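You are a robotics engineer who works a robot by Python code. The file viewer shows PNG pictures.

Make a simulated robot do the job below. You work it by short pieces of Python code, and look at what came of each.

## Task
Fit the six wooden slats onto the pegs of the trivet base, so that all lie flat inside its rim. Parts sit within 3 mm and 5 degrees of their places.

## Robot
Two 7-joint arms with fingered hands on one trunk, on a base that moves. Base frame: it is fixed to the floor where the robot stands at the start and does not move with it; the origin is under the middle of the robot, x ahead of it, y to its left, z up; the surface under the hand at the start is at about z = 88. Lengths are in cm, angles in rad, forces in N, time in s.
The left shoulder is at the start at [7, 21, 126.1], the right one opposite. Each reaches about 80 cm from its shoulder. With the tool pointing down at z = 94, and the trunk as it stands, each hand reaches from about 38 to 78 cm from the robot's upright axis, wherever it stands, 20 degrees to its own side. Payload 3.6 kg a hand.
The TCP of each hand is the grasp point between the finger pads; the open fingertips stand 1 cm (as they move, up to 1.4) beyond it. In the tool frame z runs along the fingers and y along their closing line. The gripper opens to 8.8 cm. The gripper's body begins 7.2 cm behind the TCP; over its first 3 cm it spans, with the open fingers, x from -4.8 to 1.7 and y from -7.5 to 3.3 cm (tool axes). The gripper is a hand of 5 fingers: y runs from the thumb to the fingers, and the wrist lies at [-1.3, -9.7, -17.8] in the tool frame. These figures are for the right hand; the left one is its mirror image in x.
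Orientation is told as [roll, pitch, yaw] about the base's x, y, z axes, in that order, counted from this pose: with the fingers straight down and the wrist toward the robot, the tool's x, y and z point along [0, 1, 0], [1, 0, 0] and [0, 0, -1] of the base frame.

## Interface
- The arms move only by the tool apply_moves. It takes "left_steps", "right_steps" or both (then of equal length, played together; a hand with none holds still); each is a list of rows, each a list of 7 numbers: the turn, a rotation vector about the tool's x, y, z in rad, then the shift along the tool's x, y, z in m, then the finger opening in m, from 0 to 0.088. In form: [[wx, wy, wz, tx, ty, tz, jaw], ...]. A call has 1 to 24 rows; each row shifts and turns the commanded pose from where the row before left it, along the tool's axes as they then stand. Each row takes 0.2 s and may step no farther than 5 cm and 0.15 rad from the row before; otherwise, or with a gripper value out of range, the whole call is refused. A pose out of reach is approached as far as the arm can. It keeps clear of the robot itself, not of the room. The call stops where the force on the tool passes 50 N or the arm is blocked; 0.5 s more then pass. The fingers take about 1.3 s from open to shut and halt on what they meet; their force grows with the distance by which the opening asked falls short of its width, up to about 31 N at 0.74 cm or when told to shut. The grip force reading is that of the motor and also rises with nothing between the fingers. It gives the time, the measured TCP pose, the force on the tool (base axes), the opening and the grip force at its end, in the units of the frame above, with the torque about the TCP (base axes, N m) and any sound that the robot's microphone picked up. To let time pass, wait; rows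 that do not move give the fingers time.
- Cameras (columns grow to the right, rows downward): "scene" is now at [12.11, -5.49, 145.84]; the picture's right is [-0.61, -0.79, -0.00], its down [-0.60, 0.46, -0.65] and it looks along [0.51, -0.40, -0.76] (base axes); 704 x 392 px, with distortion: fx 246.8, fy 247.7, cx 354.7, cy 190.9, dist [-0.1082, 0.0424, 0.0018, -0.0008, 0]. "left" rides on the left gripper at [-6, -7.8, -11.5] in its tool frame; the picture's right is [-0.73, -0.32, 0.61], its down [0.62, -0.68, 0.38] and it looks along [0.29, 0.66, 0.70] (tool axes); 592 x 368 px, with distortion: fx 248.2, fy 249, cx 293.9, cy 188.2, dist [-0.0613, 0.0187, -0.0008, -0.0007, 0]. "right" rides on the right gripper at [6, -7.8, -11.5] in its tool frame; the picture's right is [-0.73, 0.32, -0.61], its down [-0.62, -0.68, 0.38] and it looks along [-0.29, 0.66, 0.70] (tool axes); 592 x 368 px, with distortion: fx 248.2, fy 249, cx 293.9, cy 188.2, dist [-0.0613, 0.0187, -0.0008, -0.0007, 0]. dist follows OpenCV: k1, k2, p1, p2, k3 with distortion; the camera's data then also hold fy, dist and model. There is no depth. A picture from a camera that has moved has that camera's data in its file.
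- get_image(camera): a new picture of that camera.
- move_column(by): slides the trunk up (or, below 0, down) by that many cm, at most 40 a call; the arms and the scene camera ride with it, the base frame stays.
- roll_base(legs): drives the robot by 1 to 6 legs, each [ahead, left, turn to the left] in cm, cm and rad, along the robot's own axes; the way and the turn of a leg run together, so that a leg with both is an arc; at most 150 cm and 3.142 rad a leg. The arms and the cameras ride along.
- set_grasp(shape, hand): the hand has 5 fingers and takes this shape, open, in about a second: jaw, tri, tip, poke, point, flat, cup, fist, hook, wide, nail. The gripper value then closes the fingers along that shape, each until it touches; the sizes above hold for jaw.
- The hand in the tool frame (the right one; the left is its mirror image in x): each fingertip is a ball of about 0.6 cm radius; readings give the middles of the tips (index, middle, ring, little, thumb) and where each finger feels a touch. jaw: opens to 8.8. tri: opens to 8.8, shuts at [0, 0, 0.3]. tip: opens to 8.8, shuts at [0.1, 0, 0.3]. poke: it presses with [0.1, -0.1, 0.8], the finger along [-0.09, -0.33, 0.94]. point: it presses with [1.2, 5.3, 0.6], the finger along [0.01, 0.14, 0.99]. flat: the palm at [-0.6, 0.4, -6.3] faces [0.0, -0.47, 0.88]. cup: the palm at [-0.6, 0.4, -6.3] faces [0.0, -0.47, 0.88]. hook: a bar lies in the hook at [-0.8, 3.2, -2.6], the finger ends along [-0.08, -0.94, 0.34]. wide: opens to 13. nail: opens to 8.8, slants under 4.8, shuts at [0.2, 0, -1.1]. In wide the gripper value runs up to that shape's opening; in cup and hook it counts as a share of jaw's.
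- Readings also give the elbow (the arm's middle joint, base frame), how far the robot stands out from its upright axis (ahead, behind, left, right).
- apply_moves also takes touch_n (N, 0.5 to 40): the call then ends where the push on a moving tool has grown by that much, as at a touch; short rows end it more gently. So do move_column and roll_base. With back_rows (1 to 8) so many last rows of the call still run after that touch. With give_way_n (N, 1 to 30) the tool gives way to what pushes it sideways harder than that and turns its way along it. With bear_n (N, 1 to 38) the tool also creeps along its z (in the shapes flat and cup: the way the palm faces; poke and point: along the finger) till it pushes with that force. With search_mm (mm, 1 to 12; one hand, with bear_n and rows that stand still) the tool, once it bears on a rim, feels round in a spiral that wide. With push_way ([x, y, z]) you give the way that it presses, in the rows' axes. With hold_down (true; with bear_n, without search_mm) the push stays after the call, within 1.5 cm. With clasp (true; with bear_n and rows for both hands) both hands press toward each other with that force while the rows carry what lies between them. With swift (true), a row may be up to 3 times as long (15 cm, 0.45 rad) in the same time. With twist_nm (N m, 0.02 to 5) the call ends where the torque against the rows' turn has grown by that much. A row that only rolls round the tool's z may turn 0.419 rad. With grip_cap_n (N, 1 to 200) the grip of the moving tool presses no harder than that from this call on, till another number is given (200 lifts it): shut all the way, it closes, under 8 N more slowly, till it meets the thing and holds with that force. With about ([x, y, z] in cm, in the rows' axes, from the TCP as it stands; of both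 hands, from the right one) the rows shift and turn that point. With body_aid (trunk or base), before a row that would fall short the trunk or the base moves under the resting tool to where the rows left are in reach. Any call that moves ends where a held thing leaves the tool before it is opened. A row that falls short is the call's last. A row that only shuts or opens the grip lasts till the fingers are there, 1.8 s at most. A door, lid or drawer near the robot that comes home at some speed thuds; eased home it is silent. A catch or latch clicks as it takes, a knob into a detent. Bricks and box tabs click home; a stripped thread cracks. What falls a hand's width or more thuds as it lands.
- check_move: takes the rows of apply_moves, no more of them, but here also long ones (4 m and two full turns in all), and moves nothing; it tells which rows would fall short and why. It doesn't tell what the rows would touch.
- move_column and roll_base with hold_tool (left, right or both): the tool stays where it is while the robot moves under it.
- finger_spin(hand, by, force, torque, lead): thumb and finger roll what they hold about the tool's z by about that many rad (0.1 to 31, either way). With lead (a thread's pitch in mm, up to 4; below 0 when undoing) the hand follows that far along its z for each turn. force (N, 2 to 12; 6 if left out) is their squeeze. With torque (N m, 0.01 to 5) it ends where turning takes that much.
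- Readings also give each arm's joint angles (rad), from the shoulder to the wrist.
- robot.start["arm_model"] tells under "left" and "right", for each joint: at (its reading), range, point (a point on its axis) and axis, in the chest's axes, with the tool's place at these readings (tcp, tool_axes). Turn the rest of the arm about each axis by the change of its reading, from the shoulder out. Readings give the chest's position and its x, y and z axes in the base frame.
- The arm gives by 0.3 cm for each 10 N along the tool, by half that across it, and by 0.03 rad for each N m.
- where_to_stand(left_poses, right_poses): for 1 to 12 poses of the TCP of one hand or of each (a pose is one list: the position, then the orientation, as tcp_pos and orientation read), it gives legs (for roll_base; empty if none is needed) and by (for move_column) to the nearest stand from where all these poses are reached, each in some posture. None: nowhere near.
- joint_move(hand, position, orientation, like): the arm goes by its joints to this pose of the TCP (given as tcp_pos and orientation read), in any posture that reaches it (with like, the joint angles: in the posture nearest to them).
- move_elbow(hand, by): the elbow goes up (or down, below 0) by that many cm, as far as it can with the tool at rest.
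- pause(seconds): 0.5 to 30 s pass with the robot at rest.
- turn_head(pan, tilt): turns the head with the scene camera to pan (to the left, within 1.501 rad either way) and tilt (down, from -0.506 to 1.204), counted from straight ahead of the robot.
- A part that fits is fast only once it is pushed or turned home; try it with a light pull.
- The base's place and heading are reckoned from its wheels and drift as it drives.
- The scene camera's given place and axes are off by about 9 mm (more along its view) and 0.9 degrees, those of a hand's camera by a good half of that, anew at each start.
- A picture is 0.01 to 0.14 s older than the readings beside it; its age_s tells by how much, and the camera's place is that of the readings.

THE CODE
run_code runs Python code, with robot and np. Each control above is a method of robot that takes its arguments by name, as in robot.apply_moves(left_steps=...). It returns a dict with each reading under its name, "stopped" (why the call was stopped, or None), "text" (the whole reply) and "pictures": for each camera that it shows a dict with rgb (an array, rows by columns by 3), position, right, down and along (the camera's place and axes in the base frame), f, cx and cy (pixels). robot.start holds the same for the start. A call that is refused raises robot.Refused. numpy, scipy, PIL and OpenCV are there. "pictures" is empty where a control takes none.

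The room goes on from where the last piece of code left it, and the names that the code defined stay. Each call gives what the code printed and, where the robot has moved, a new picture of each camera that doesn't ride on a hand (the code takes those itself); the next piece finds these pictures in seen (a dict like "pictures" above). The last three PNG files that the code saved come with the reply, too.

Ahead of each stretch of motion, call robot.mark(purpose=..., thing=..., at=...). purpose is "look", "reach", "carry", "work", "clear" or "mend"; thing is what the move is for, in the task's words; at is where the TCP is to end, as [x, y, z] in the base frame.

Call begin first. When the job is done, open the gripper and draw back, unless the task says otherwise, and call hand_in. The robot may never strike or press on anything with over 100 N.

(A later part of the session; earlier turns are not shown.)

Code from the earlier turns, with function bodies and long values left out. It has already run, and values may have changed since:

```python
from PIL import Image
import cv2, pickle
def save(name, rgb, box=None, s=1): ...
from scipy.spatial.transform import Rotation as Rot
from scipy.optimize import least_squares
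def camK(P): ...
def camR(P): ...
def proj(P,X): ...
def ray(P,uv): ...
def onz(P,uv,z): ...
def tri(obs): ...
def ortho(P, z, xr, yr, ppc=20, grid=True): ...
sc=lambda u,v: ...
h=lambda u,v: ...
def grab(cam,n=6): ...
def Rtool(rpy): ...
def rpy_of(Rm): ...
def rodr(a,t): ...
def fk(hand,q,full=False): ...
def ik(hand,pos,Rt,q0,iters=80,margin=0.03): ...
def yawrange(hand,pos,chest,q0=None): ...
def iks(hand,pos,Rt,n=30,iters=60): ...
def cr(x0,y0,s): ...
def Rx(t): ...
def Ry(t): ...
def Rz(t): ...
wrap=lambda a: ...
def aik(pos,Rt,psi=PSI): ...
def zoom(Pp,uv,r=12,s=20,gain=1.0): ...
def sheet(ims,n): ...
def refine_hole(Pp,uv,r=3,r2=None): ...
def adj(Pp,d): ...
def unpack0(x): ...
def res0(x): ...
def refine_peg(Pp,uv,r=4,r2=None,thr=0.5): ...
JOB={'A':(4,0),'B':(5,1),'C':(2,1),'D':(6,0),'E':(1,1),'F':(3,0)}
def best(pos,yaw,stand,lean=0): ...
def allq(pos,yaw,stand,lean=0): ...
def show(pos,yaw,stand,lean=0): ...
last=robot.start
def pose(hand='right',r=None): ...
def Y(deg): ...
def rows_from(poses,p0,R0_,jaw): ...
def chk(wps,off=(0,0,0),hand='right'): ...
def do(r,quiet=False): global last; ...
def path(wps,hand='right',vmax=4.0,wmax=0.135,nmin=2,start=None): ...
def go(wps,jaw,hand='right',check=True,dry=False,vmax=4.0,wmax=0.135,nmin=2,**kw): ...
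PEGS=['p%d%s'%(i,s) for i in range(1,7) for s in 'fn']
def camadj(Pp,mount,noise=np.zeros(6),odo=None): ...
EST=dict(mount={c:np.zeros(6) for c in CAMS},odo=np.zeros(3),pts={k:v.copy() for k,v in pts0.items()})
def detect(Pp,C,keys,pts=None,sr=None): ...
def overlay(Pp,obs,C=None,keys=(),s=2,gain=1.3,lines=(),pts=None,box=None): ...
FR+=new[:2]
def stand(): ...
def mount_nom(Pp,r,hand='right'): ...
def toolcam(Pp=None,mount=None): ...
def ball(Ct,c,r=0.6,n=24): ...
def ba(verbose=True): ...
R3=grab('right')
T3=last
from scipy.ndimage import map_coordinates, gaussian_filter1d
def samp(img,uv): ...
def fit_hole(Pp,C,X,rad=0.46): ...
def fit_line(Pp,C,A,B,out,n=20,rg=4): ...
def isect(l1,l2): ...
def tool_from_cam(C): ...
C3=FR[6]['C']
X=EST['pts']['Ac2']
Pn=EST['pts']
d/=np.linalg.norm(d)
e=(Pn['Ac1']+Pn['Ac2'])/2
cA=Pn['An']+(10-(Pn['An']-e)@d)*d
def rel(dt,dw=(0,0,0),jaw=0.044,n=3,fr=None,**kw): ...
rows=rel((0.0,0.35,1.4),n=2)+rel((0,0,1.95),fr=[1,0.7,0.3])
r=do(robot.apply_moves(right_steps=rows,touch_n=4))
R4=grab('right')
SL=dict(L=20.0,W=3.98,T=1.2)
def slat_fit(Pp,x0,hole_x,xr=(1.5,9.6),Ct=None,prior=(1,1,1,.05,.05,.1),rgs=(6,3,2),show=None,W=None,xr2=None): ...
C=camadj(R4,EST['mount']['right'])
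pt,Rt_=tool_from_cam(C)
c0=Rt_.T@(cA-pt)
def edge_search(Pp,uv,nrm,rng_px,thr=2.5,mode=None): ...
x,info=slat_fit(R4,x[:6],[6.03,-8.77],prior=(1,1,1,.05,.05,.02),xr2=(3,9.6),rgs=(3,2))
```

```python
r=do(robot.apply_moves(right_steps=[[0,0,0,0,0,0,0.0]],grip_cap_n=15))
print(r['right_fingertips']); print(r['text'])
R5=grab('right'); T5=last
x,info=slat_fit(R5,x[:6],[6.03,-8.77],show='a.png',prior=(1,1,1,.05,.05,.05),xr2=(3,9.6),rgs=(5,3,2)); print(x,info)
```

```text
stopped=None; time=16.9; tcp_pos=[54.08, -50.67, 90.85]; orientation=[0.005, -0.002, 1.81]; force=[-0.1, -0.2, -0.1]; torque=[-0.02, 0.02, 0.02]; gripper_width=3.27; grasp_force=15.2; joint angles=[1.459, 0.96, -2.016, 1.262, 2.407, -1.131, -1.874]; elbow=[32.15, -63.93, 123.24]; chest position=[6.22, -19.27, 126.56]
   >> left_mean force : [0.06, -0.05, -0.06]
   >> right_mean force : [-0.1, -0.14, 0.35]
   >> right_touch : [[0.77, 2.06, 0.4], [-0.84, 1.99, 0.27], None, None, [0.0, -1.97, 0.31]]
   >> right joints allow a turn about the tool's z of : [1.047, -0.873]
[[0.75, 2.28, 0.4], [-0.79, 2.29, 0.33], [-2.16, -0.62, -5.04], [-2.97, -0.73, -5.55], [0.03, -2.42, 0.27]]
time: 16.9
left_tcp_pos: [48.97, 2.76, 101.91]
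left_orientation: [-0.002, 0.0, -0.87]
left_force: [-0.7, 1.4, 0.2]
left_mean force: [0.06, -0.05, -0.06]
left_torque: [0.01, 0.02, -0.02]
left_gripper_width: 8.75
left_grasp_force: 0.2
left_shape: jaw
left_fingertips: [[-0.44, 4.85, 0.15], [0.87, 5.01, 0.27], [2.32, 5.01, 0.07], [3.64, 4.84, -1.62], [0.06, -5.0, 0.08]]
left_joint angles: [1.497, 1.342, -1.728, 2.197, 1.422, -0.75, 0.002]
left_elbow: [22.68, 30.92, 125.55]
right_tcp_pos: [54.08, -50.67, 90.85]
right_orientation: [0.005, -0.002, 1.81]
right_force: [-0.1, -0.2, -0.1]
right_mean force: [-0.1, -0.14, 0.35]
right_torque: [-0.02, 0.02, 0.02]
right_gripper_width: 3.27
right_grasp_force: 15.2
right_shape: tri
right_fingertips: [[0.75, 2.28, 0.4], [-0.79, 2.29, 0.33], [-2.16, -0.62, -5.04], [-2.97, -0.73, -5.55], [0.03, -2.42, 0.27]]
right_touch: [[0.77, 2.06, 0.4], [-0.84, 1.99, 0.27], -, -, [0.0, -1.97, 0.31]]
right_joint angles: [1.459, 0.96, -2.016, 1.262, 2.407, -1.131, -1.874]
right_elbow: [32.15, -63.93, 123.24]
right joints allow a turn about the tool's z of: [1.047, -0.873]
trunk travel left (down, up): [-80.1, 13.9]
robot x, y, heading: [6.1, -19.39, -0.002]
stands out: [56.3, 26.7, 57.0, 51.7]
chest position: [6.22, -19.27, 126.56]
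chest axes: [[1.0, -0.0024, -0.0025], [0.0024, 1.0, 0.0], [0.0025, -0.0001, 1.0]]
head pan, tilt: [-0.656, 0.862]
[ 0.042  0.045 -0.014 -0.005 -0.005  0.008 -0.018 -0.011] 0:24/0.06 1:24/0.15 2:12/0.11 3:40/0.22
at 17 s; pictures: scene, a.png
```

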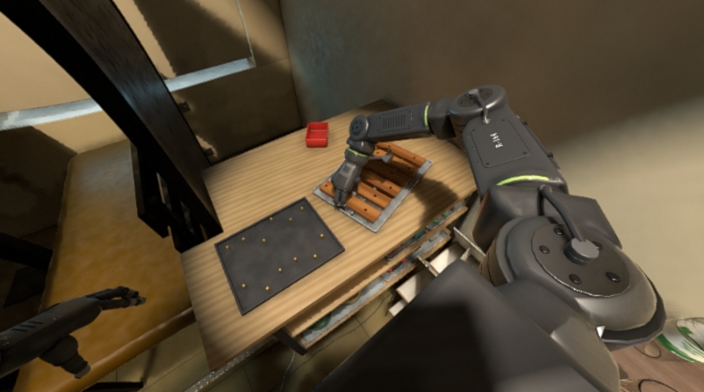

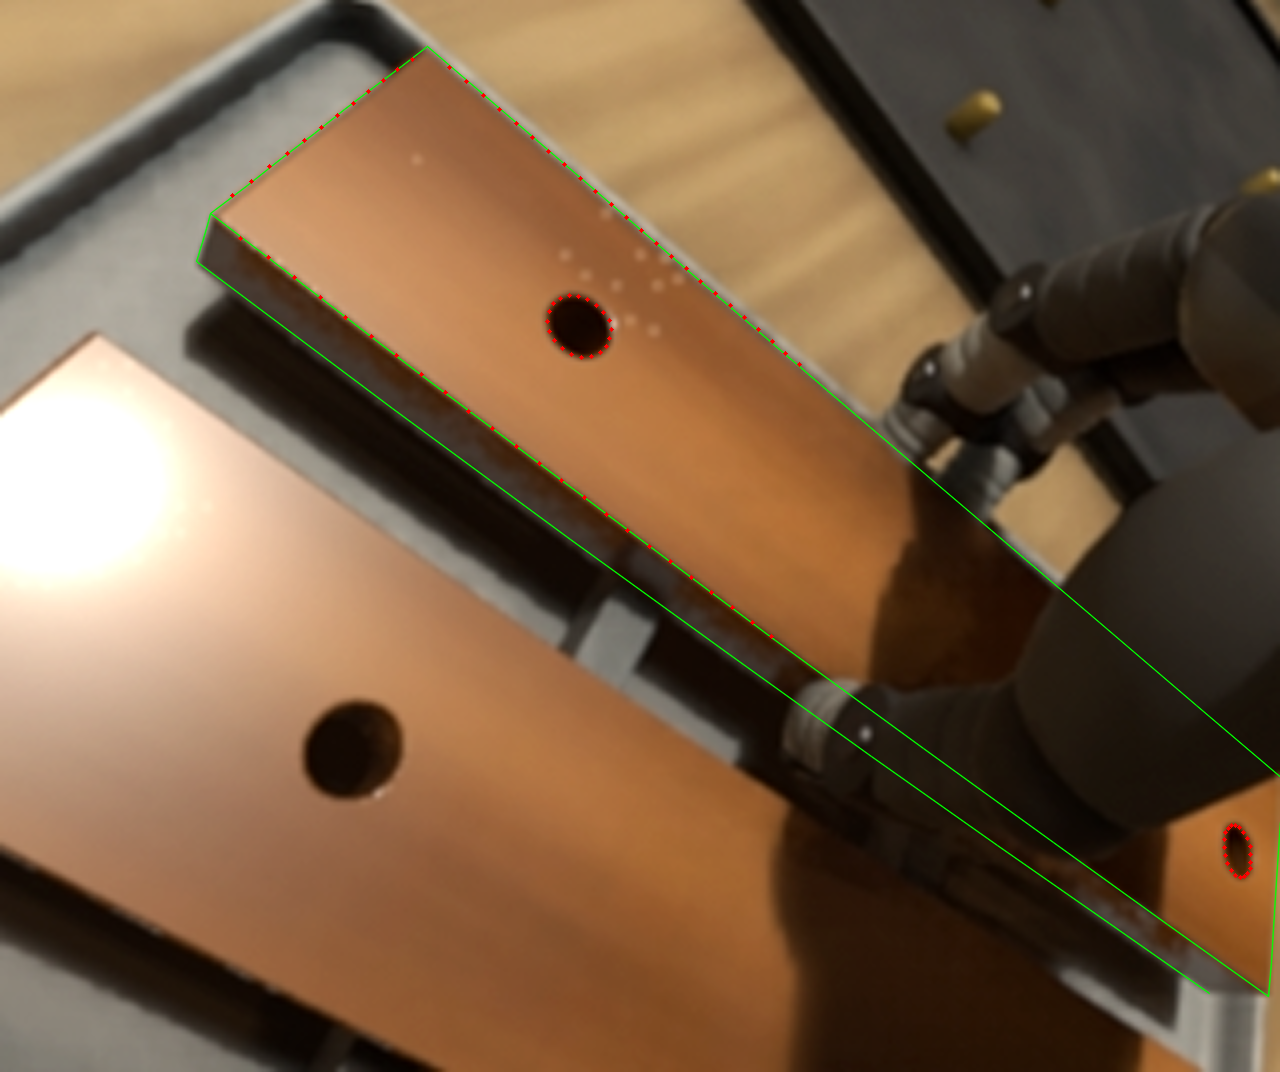

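```python
HX={'A':(6.03,-8.77)}
def rowpose(row,hx_near,hx_far):
    pn,pf=EST['pts']['p%dn'%row],EST['pts']['p%df'%row]; d=(pf-pn)/np.linalg.norm(pf-pn)
    c=(pn+pf)/2+d*(abs(hx_near)-abs(hx_far))/2
    return c,np.degrees(np.arctan2(d[1],d[0]))
c,ang=rowpose(4,6.03,8.77); print(c,ang)
p,_=pose()
robot.mark(purpose='carry',thing='first wooden slat onto the pegs of row 4',at=[float(c[0]),float(c[1]),90.1])
r=go([(p[0],p[1],p[2]+2.0,103.7),(p[0]-.05,p[1]+4,p[2]+3.6,101),(c[0],c[1]-3,94.2,ang+90+1),(c[0],c[1],92.3,ang+90)],0.0,vmax=2.6)
print(r['right_fingertips'],r.get('right_touch'))
R6=grab('right'); T6=last; L6=grab('left'); S6=grab('scene')
xA,info=slat_fit(R6,x[:6],[6.03,-8.77],show='a.png',prior=(1,1,1,.05,.05,.05),xr2=(3,9.6),rgs=(6,3,2)); print(xA,info)
C=camadj(R6,EST['mount']['right']); obs=detect(R6,C,PEGS)
Image.fromarray(overlay(R6,obs,C,PEGS,2)).save('b.png')
save('c.png',L6['rgb'],(270,0,480,170),5)
```

```text
[ 54.035 -29.437  89.974] -2.6022463383924017
stopped=None; time=19.8; tcp_pos=[53.9, -29.3, 92.09]; orientation=[-0.002, 0.001, 1.526]; force=[-0.1, -0.5, -0.5]; torque=[-0.03, 0.0, -0.01]; gripper_width=3.23; grasp_force=15.4; joint angles=[1.593, 0.679, -2.15, 1.653, 2.199, -0.529, -1.051]; elbow=[38.44, -57.84, 125.81]; chest position=[6.2, -19.16, 126.77]
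   >> right_touch : [[0.72, 2.03, 0.4], [-0.75, 1.95, 0.35], None, None, [0.01, -1.99, 0.38]]
   >> right joints allow a turn about the tool's z of : [0.349, -1.571]
[[0.75, 2.28, 0.4], [-0.79, 2.29, 0.33], [-2.16, -0.42, -5.53], [-3.1, -0.48, -6.02], [0.03, -2.42, 0.27]] [[0.72, 2.03, 0.4], [-0.75, 1.95, 0.35], None, None, [0.01, -1.99, 0.38]]
[ 0.021  0.001 -0.038  0.01  -0.012 -0.001  0.012 -0.016] 0:24/0.05 1:23/0.04 2:12/0.08 3:40/0.08
at 20 s; pictures: scene, a.png, b.png, c.png
```

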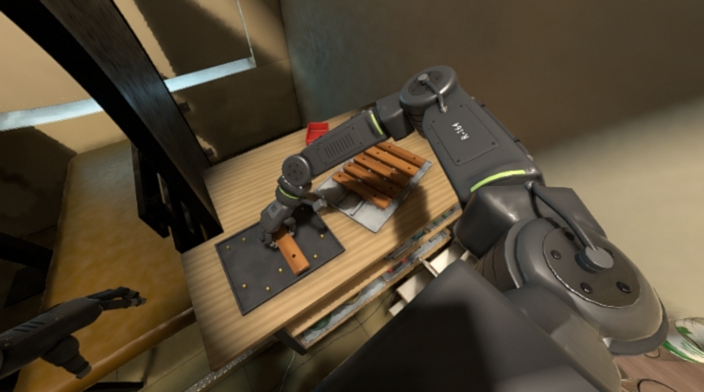

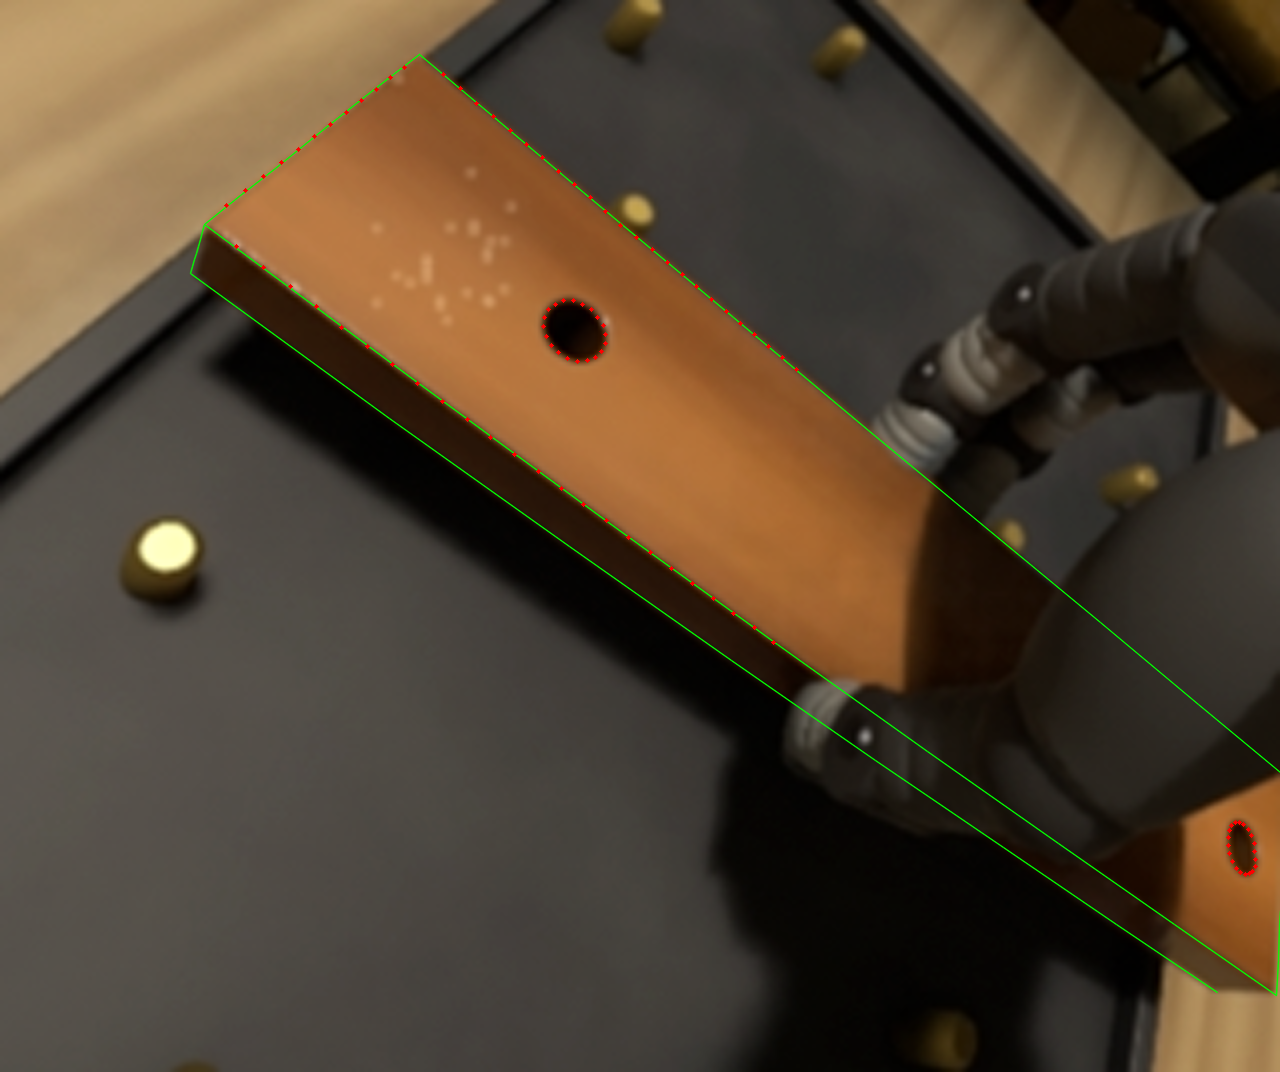

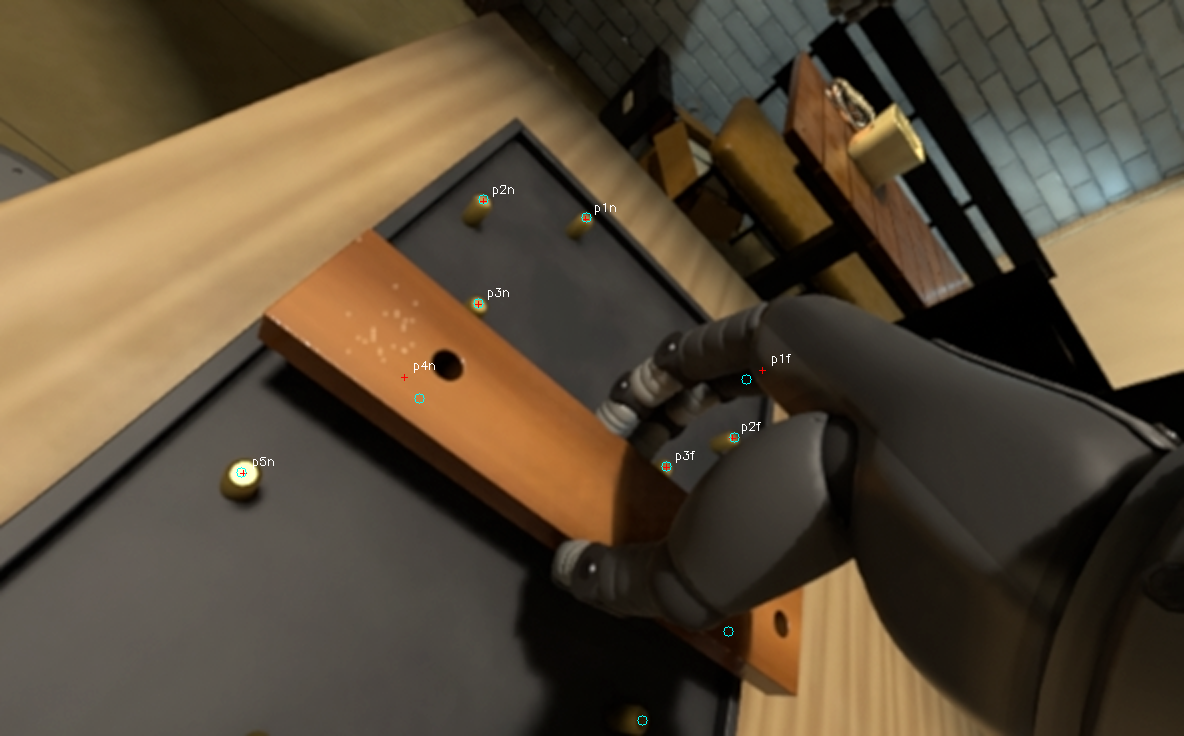

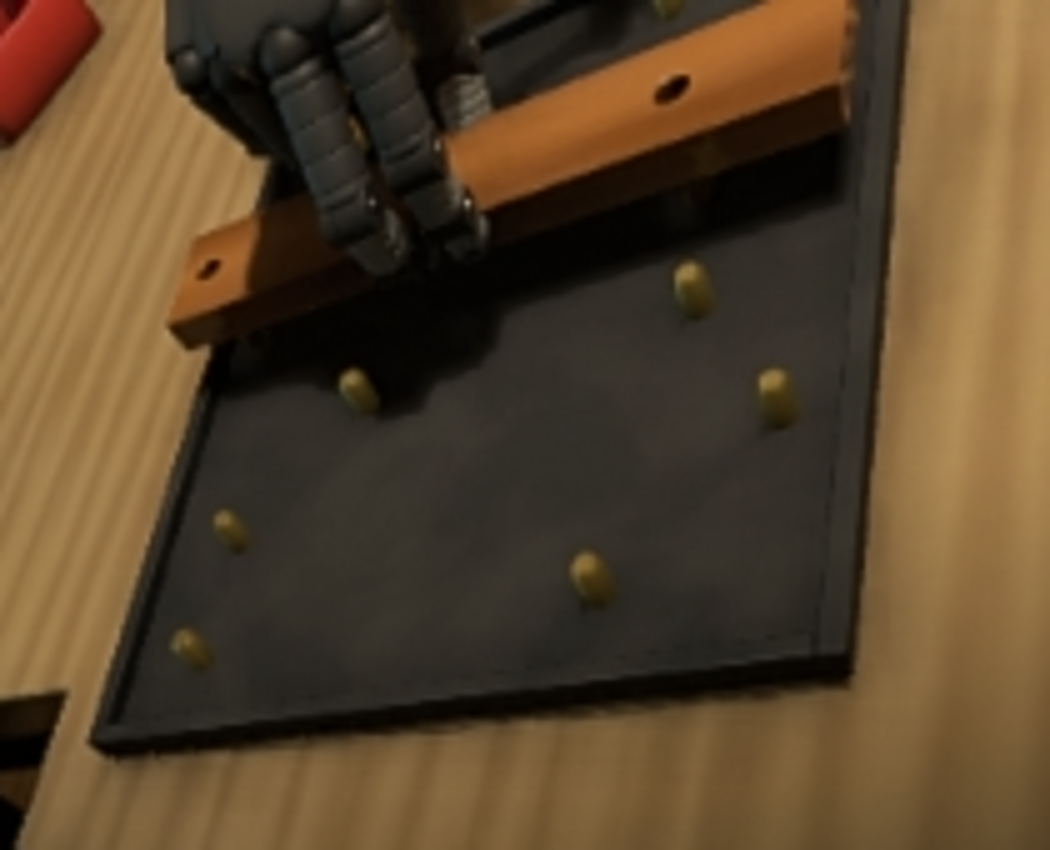

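```python
def fit_peg(Pp,C,X,rad=0.28):
    X=np.array(X,float); t=np.linspace(0,2*np.pi,24,endpoint=False); dirs=np.c_[np.cos(t),np.sin(t),0*t]
    for it,rg in enumerate((2.5,1.5,1.5)):
        P3=X+rad*dirs; uv=proj(C,P3); tg=proj(C,P3+0.01*np.cross([0,0,1],dirs))-uv; n=np.c_[tg[:,1],-tg[:,0]]; n/=np.linalg.norm(n,axis=1,keepdims=True)
        n*=-np.sign(np.sum(n*(proj(C,X)-uv),1))[:,None]
        e,ok=edge_search(Pp,uv,n,rg,1.5,'dark')
        if ok.sum()<12: return None
        q=onz(C,e[ok],X[2])[:,:2]
        s=least_squares(lambda x:np.linalg.norm(q-x[:2],axis=1)-x[2],[X[0],X[1],rad],loss='cauchy',f_scale=0.02); X[:2]=s.x[:2]; rad=s.x[2]
    return proj(C,X)[0],rad,np.median(np.abs(s.fun)),ok.sum()
for k in ('p5n','p2n','p1n','p3n','p2f','p3f','p5f'): print(k,obs.get(k),fit_peg(R6,C,EST['pts'][k]),proj(C,EST['pts'][k])[0])
Image.fromarray(sheet([zoom(R6,proj(C,EST['pts'][k])[0],14,12,3.5 if k=='p5f' else 1.3) for k in ('p5n','p2n','p1n','p3n','p2f','p5f')],3)).save('a.png')
```

```text
p5n [121.378 236.232] (array([121.513, 236.26 ]), np.float64(0.266622345475009), np.float64(0.00206903276683984), np.int64(24)) [120.264 235.961]
p2n [241.276 100.192] (array([241.355, 100.112]), np.float64(0.2856888383563358), np.float64(0.009162818872246042), np.int64(24)) [241.06   99.345]
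p1n [292.486 109.024] (array([293.004, 108.664]), np.float64(0.3437577238982769), np.float64(0.028877749274628245), np.int64(24)) [292.983 108.096]
p3n [238.919 151.944] (array([239.061, 151.911]), np.float64(0.26415400773749603), np.float64(0.002388898257945804), np.int64(24)) [238.66  151.109]
p2f [365.528 218.857] (array([366.576, 219.043]), np.float64(0.3030012074033086), np.float64(0.03229755903149384), np.int64(24)) [366.632 218.417]
p3f [332.913 233.289] (array([332.896, 233.501]), np.float64(0.2821335541808955), np.float64(0.0076670212607188315), np.int64(24)) [332.837 232.937]
p5f None None [320.674 359.918]
at 20 s; pictures: a.png
```

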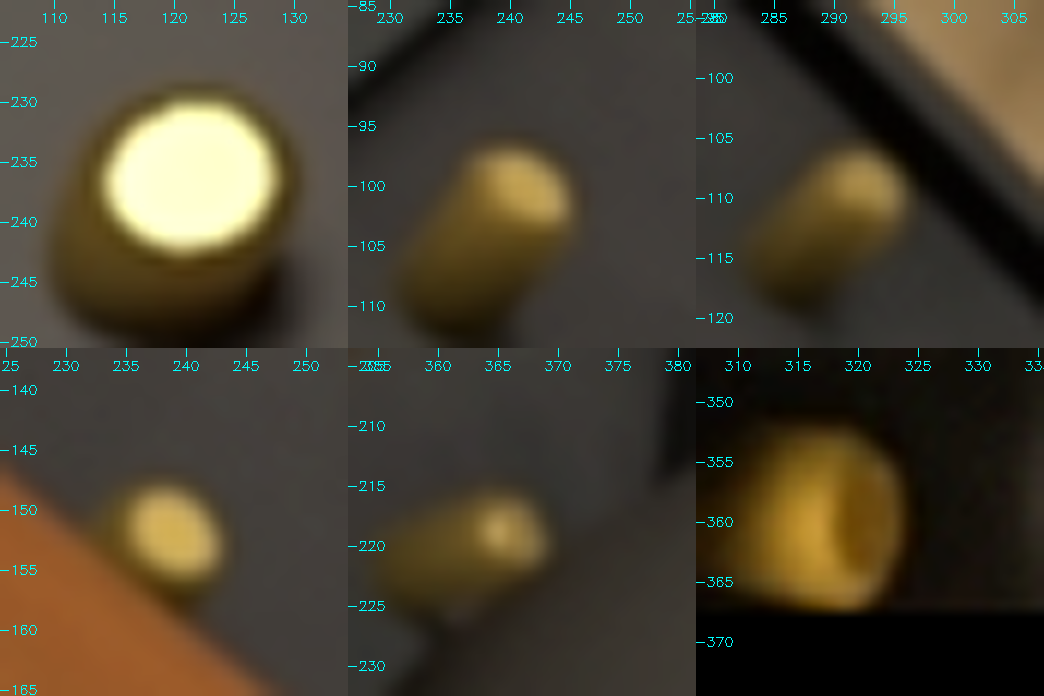

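```python
o6={k:fit_peg(R6,C,EST['pts'][k])[0] for k in ('p5n','p2n','p3n','p3f')}
o6.update(p1n=np.array([293.2,108.6]),p2f=np.array([366.8,218.8]),p5f=np.array([320.7,360.0]))
FR.append(dict(cam='right',P=R6,ep=1,obs=o6))
# close view of the first slat on the rails, before the grip
C4=camadj(R4,EST['mount']['right']); o4={}
for k in ('An','Af','Bn'):
    hf=fit_hole(R4,C4,EST['pts'][k]); print(k,hf); o4[k]=proj(C4,hf[0])[0]
o4.update({k:v for k,v in detect(R4,C4,['p6n','p5n','p4n','p3n']).items()})
FR.append(dict(cam='right',P=R4,ep=1,obs=o4))
def sp(pts,k): return np.linalg.norm(pts[k+'f']-pts[k+'n'])
EXTRA=[lambda x,pts:np.array([(sp(pts,k)-sp(pts,'p%d'%JOB[k][0]))/0.03 for k in JOB])]
ba()
def hole_err(C,xs,hxs,pegs,pts=None):
    """where each peg top lies from the bottom of its hole, tool axes (level)"""
    pts=pts or EST['pts']; pt,Rt_=tool_from_cam(C); Rm=Rot.from_rotvec(xs[3:6]).as_matrix(); out=[]
    Rl=Rtool([0,0,rpy_of(Rt_)[2]])
    for hx,k in zip(hxs,pegs):
        H=pt+Rt_@(xs[:3]+Rm@np.array([hx+xs[6],0,SL['T']])); out.append(Rl.T@(pts[k]-H))
    out=np.array(out); dyaw=(out[0,1]-out[1,1])/(hxs[0]-hxs[1]); dp=-(out[0,2]-out[1,2])/(hxs[0]-hxs[1])
    dt=np.array([out[:,0].mean(),out[0,1]-dyaw*hxs[0],out[0,2]+dp*hxs[0]])
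    nrm=Rl.T@Rt_@Rm[:,2]
    print('peg - hole:',out.round(3).tolist(),'shift',dt,'turn z %.4f y %.4f x %.4f'%(dyaw,dp,nrm[1]),'tool',pt,rpy_of(Rt_))
    return dt,np.array([nrm[1],dp,dyaw])
dt,dw=hole_err(FR[7]['C'],xA,[6.03,-8.77],['p4n','p4f'])
```

```text
An (array([ 48.29 , -52.08 ,  90.824]), np.float64(0.44828071519240636), np.float64(0.0038124470642899033), np.int64(32))
Af (array([ 62.666, -48.566,  90.824]), np.float64(0.42436995237004493), np.float64(0.004133034199184371), np.int64(32))
Bn (array([ 50.306, -57.247,  90.824]), np.float64(0.465629018910253), np.float64(0.002561448771009084), np.int64(32))
scene [ 0.036  0.272 -0.305  0.004  0.004  0.017] +- [0.156 0.162 0.145 0.002 0.002 0.002]
right [-0.831 -0.609 -0.196  0.004  0.009 -0.005] +- [0.057 0.058 0.09  0.002 0.001 0.002]
left [ 0.124 -0.638  0.35   0.003  0.    -0.007] +- [0.184 0.229 0.174 0.004 0.005 0.004]
cam in tool [  7.039  -7.782 -11.365] odo [-0.053 -0.22   0.001] zpeg 89.93 zslat 90.83 [0.108 0.108 0.056 0.056]
0 scene 24 rms 0.14 worst An 0.36 [-0.014 -0.003  0.02  -0.    -0.    -0.001]
1 right 21 rms 0.18 worst Cf 0.66 [-0.     0.006 -0.038  0.    -0.     0.001]
2 left 5 rms 0.04 worst p4f 0.07 [ 0.013 -0.008 -0.002 -0.    -0.     0.   ]
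3 scene 20 rms 0.15 worst Cf 0.69 [ 0.009  0.005 -0.02   0.     0.     0.001]
4 right 20 rms 0.20 worst Bc1 0.80 [0.004 0.005 0.071 0.001 0.    0.003]
5 right 15 rms 0.11 worst Ac2 0.33 [ 0.042  0.02  -0.089  0.001 -0.001 -0.001]
6 right 11 rms 0.22 worst Ac2 0.81 [-0.042  0.     0.023  0.     0.    -0.002]
7 right 7 rms 0.07 worst p3f 0.13 [-0.015 -0.     0.038 -0.    -0.     0.   ]
8 right 7 rms 0.12 worst Bn 0.29 [ 0.003 -0.026 -0.009  0.     0.    -0.001]
p1 [ 62.046 -16.599] [ 49.708 -16.021] 12.35 -2.68
p2 [ 61.647 -20.972] [ 45.717 -20.252] 15.95 -2.59
p3 [ 57.866 -25.189] [ 47.918 -24.714] 9.96 -2.74
p4 [ 62.814 -29.81 ] [ 48.109 -29.122] 14.72 -2.68
p5 [ 59.262 -34.024] [ 45.735 -33.388] 13.54 -2.69
p6 [ 60.658 -38.454] [ 49.516 -37.95 ] 11.15 -2.59
A [ 62.635 -48.618] [ 48.278 -52.089] 14.77 13.59
B [ 63.48  -54.069] [ 50.298 -57.268] 13.57 13.64
C [ 65.309 -59.355] [ 49.733 -62.984] 15.99 13.11
D [ 64.816 -65.016] [ 53.961 -67.665] 11.17 13.71
E [ 64.149 -70.783] [ 52.147 -73.697] 12.35 13.64
F [ 63.999 -76.376] [ 54.252 -78.55 ] 9.99 12.57
peg - hole: [[-0.134, -0.08, 0.916], [-0.058, -0.146, 1.173]] shift [-0.096 -0.107  1.021] turn z 0.0045 y 0.0173 x -0.0097 tool [ 54.014 -29.281  92.114] [-0.005 -0.001  1.528]
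at 20 s; pictures: none, as the robot has not moved
```

```python
def locate(Pp,keys,manual={},pts=None,C0=None,verbose=True,holes=(),rad=None):
    """camera pose from known points (soft prior on the reading)"""
    pts=pts or EST['pts']; C=C0 or camadj(Pp,EST['mount']['right']); nz=np.zeros(6)
    for it in range(2):
        o={}
        d0=detect(Pp,C,keys) if it==0 else {}
        for k in keys:
            X=pts[k] if k not in d0 else onz(C,d0[k],pts[k][2])[0]
            if np.linalg.norm(X-pts[k])>0.5: X=pts[k]
            f=fit_peg(Pp,C,X)
            if f is not None and f[2]<0.025 and f[1]<0.33: o[k]=f[0]
        for k in holes:
            f=fit_hole(Pp,C,pts[k])
            if f is not None and f[2]<0.02: o[k]=proj(C,f[0])[0]
        o.update(manual); ks=list(o)
        def rs(n): 
            Cc=camadj(Pp,EST['mount']['right'],n); return np.r_[((proj(Cc,[pts[k] for k in ks])-np.array([o[k] for k in ks]))/0.25).ravel(),n/np.r_[[.1]*3,[.002]*3]]
        s=least_squares(rs,nz,loss='soft_l1',f_scale=2); nz=s.x; C=camadj(Pp,EST['mount']['right'],nz)
    if verbose: print('locate',{k:round(float(np.linalg.norm(proj(C,pts[k])[0]-o[k])),2) for k in ks},nz)
    return C,o
rows=rel((dt[0]-0.02,dt[1],0.75),dw,jaw=0.0,fr=[1,1,0.6])
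r=do(robot.apply_moves(right_steps=rows))
R7=grab('right'); T7=last
xA,info=slat_fit(R7,xA[:6],[6.03,-8.74],show='a.png',prior=(1,1,1,.05,.05,.05),xr2=(3,9.6),rgs=(4,3,2)); print(xA,info)
C7,o7=locate(R7,['p5n','p2n','p3n','p3f','p1n'])
dt,dw=hole_err(C7,xA,[6.03,-8.74],['p4n','p4f'])
```

```text
stopped=None; time=21.3; tcp_pos=[54.11, -29.34, 91.42]; orientation=[0.011, -0.008, 1.519]; force=[-0.6, -0.1, -0.2]; torque=[-0.01, 0.02, -0.03]; gripper_width=3.23; grasp_force=14.7; joint angles=[1.559, 0.677, -2.128, 1.625, 2.217, -0.541, -1.073]; elbow=[38.38, -57.99, 125.06]; chest position=[6.2, -19.15, 126.77]
   >> right_touch : [[0.72, 2.02, 0.42], [-0.75, 2.01, 0.26], None, None, [-0.01, -1.97, 0.2]]
   >> right joints allow a turn about the tool's z of : [0.349, -1.571]
[ 0.002 -0.005 -0.055  0.013 -0.012  0.     0.033 -0.016] 0:24/0.04 1:24/0.04 2:12/0.04 3:40/0.07
locate {'p5n': 0.07, 'p2n': 0.19, 'p3n': 0.05, 'p3f': 0.25} [-0.1   -0.071  0.108 -0.    -0.     0.   ]
peg - hole: [[-0.041, -0.112, 0.311], [0.007, -0.05, 0.336]] shift [-0.017 -0.087  0.321] turn z -0.0042 y 0.0017 x -0.0021 tool [ 54.128 -29.309  91.397] [ 0.01  -0.011  1.52 ]
at 21 s; pictures: scene, a.png
```

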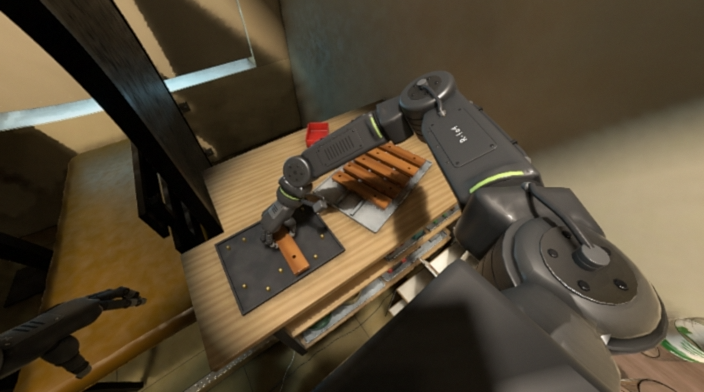

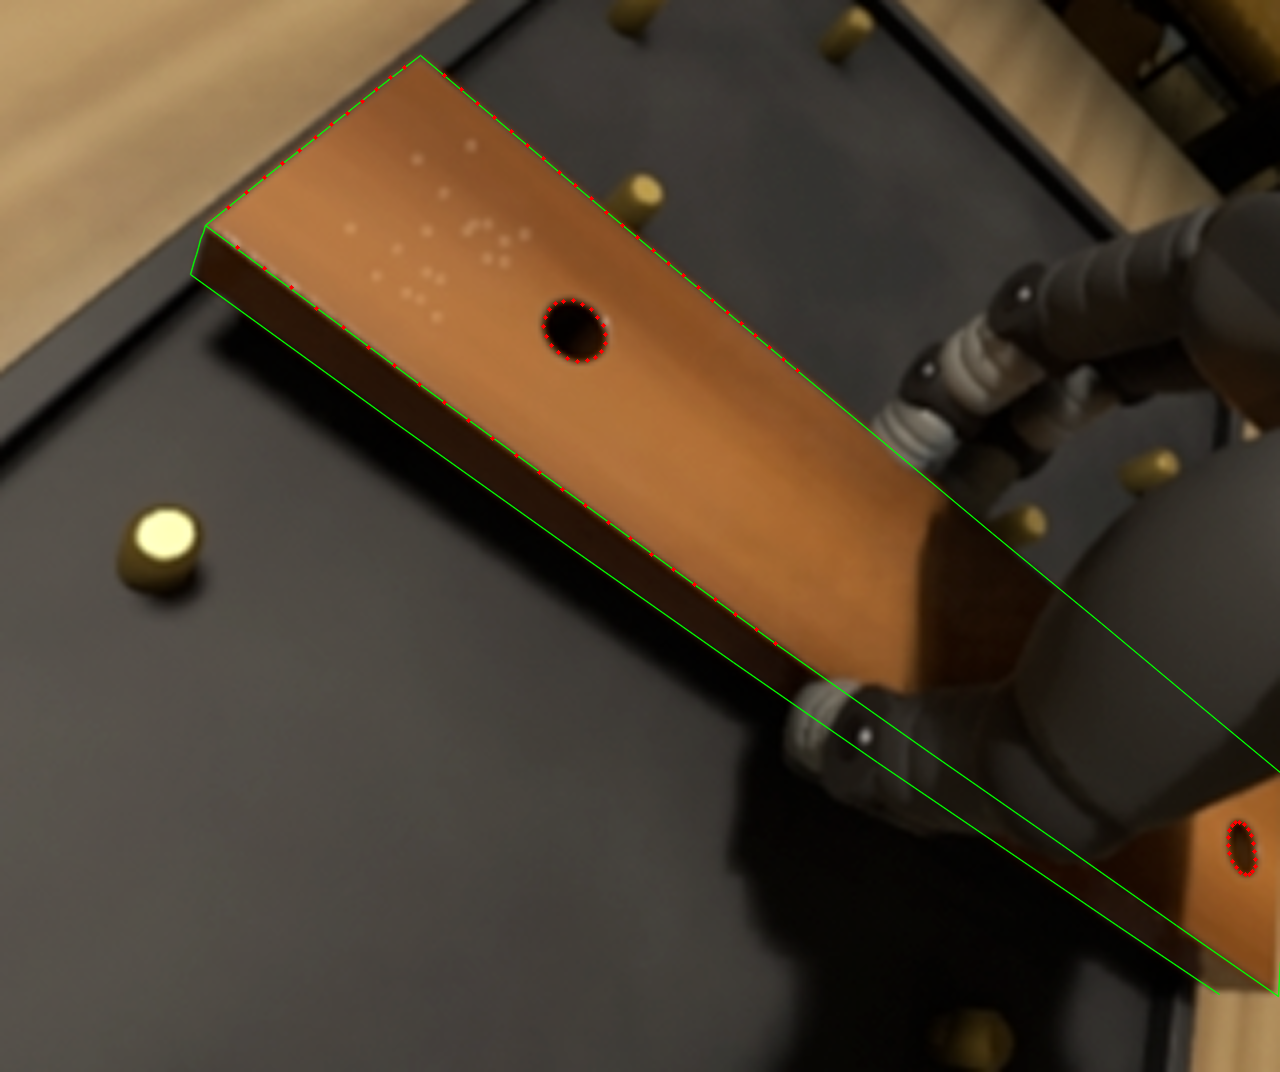

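```python
rows=rel((0,-0.07,0.2),(0,0,-0.003),jaw=0.0,n=1)+rel((0,0,1.35),jaw=0.0,n=7)
r=do(robot.apply_moves(right_steps=rows,touch_n=4))
R8=grab('right'); T8=last
xA,info=slat_fit(R8,xA[:6],[6.03,-8.74],show='a.png',prior=(1,1,1,.05,.05,.05),xr2=(3,9.6),rgs=(4,3,2)); print(xA,info)
C8,o8=locate(R8,['p5n','p2n','p3n','p3f','p1n'])
dt,dw=hole_err(C8,xA,[6.03,-8.74],['p4n','p4f'])
L8=grab('left'); save('c.png',L8['rgb'],(270,0,480,170),5)
```

```text
stopped=None; time=23.4; tcp_pos=[54.15, -29.39, 89.93]; orientation=[0.011, -0.009, 1.518]; force=[0.5, 0.2, -1.6]; torque=[-0.01, 0.02, 0.02]; gripper_width=3.23; grasp_force=14.4; joint angles=[1.534, 0.663, -2.14, 1.595, 2.243, -0.524, -1.115]; elbow=[38.52, -56.98, 124.31]; chest position=[6.26, -19.17, 126.51]
   >> right_touch : [[0.73, 1.95, 0.43], [-0.8, 2.0, 0.28], None, None, [-0.01, -1.98, 0.27]]
   >> right joints allow a turn about the tool's z of : [0.349, -1.571]
[ 0.02   0.022 -0.016  0.004 -0.014  0.001  0.018  0.003] 0:24/0.04 1:24/0.03 2:12/0.06 3:37/0.15
locate {'p5n': 0.1, 'p2n': 0.23, 'p3n': 0.16, 'p3f': 0.21, 'p1n': 0.21} [ 0.098  0.122  0.068 -0.    -0.001  0.001]
peg - hole: [[0.015, -0.063, -1.21], [0.063, 0.013, -1.143]] shift [ 0.039 -0.032 -1.183] turn z -0.0051 y 0.0045 x 0.0080 tool [ 54.179 -29.406  89.931] [ 0.009 -0.012  1.52 ]
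at 23 s; pictures: scene, a.png, c.png
```

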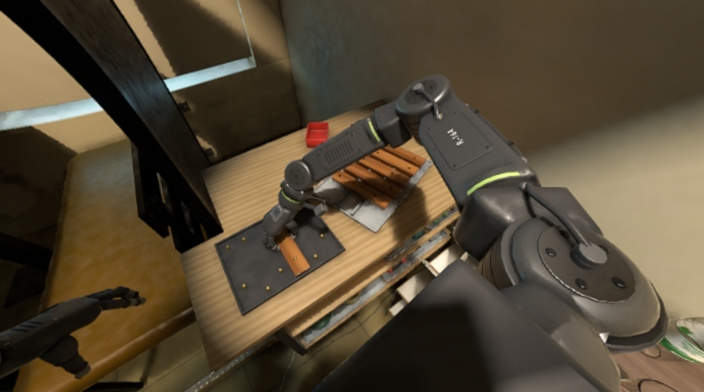

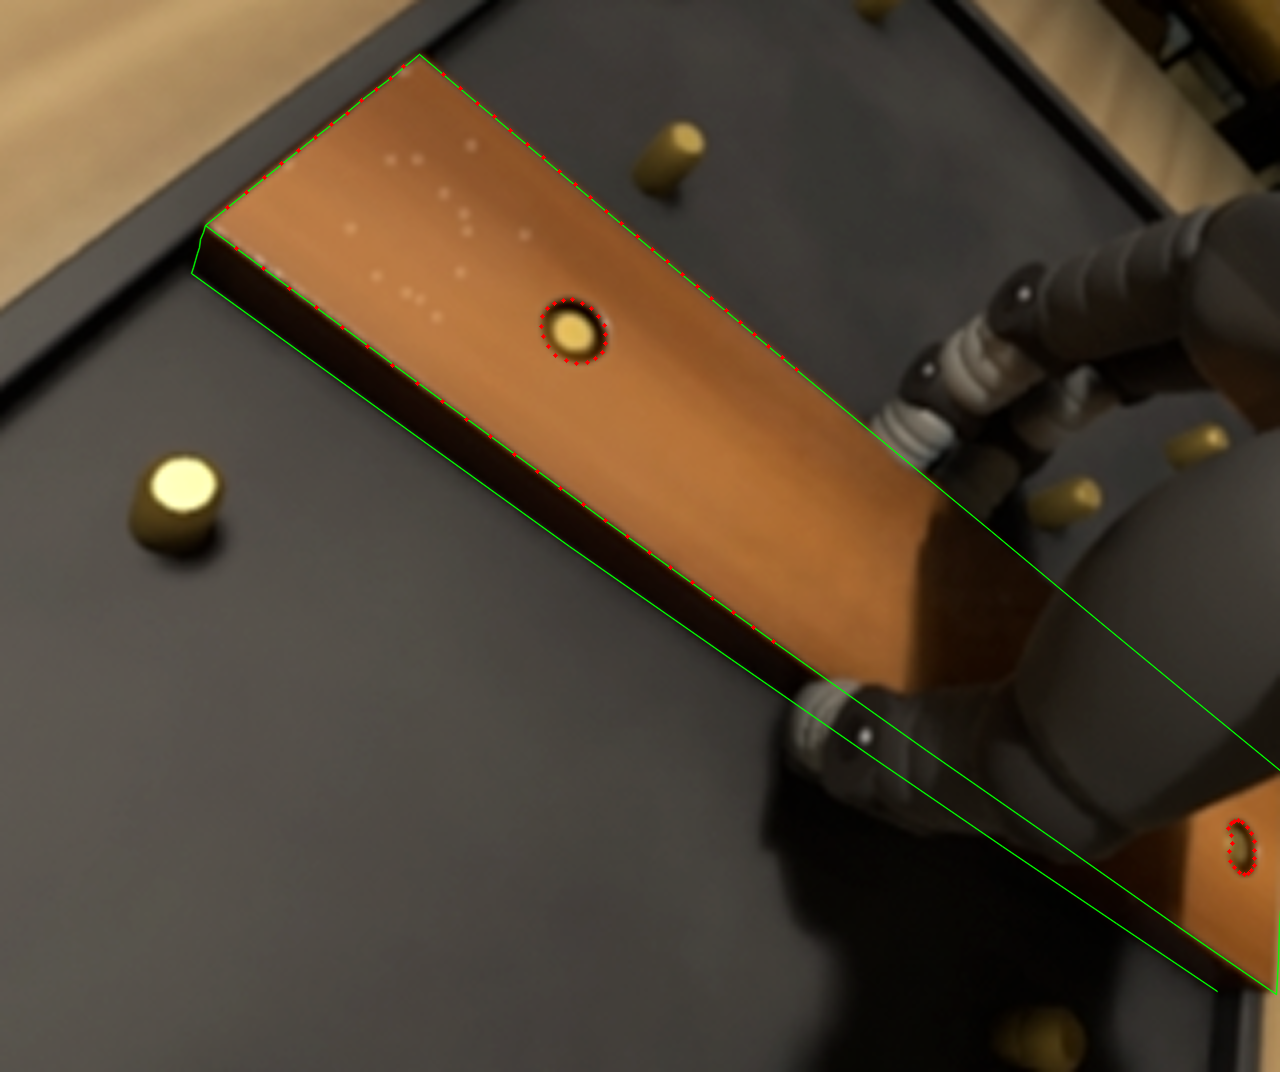

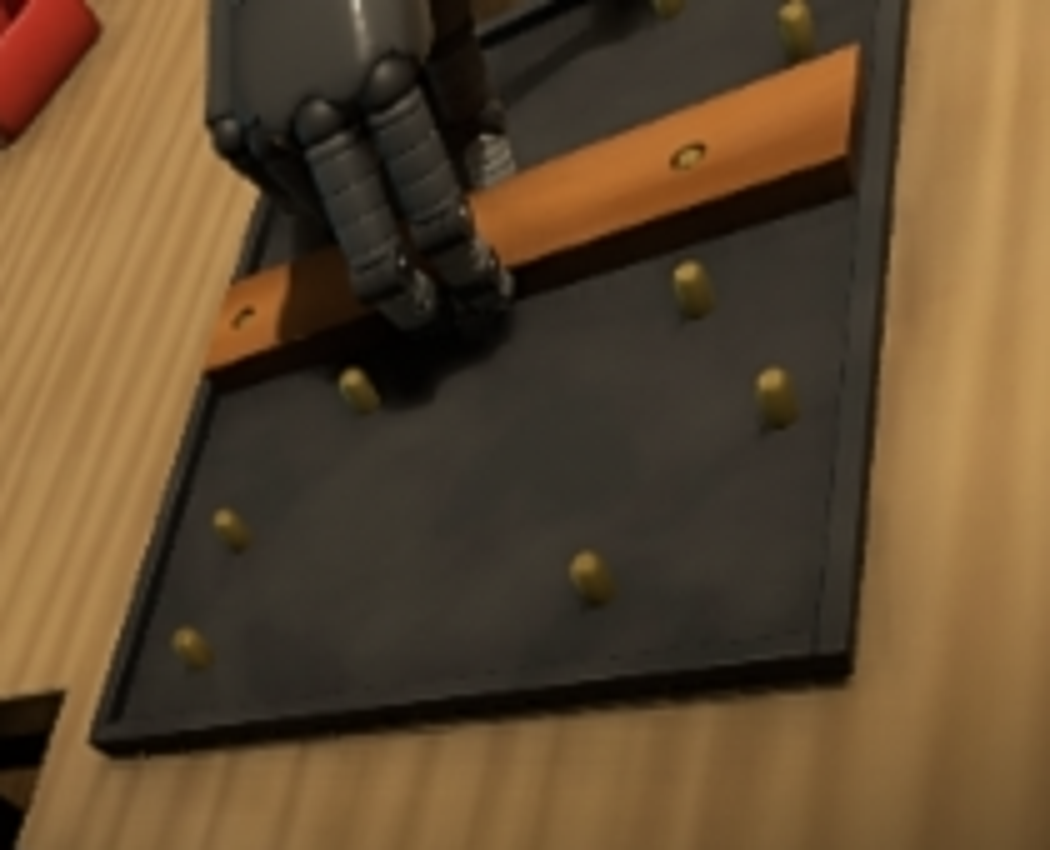

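```python
r=do(robot.apply_moves(right_steps=rel((0,0,0.45),jaw=0.0,n=4),touch_n=3))
R9=grab('right'); T9=last
xA,info=slat_fit(R9,xA[:6],[6.03,-8.74],show='a.png',prior=(1,1,1,.05,.05,.05),xr2=(3,9.6),rgs=(4,3,2)); print(xA,info)
C9,o9=locate(R9,['p5n','p2n','p3n','p3f','p1n'])
dt,dw=hole_err(C9,xA,[6.03,-8.74],['p4n','p4f'])
```

```text
stopped=stopped in row 4 (right hand): the force on the tool changed by as much as was asked; the commanded pose now lies on the row's line, as far along as the tool got; time=24.8; tcp_pos=[54.11, -29.48, 89.88]; orientation=[0.011, -0.008, 1.519]; force=[1.4, 0.6, -0.3]; torque=[-0.01, 0.01, -0.02]; gripper_width=3.23; grasp_force=14.7; joint angles=[1.532, 0.663, -2.138, 1.597, 2.238, -0.524, -1.112]; elbow=[38.67, -57.11, 123.88]; chest position=[6.24, -19.19, 126.52]
   >> right_touch : [[0.68, 2.01, 0.4], [-0.85, 1.97, 0.3], None, None, [-0.01, -2.02, 0.26]]
   >> right joints allow a turn about the tool's z of : [0.349, -1.571]
   >> stopped in row 4 (right hand) : the force on the tool changed by as much as was asked; the commanded pose now lies on the row's line, as far along as the tool got
[ 0.034  0.044  0.008  0.001 -0.012  0.003 -0.018  0.01 ] 0:24/0.03 1:24/0.04 2:12/0.05 3:37/0.10
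locate {'p5n': 0.02, 'p2n': 0.07, 'p3n': 0.02, 'p3f': 0.12} [-0.009 -0.107  0.013 -0.     0.    -0.   ]
peg - hole: [[-0.033, -0.117, -1.276], [0.016, -0.022, -1.243]] shift [-0.008 -0.078 -1.263] turn z -0.0064 y 0.0022 x 0.0086 tool [ 54.114 -29.38   89.875] [ 0.009 -0.01   1.52 ]
at 25 s; pictures: scene, a.png
```

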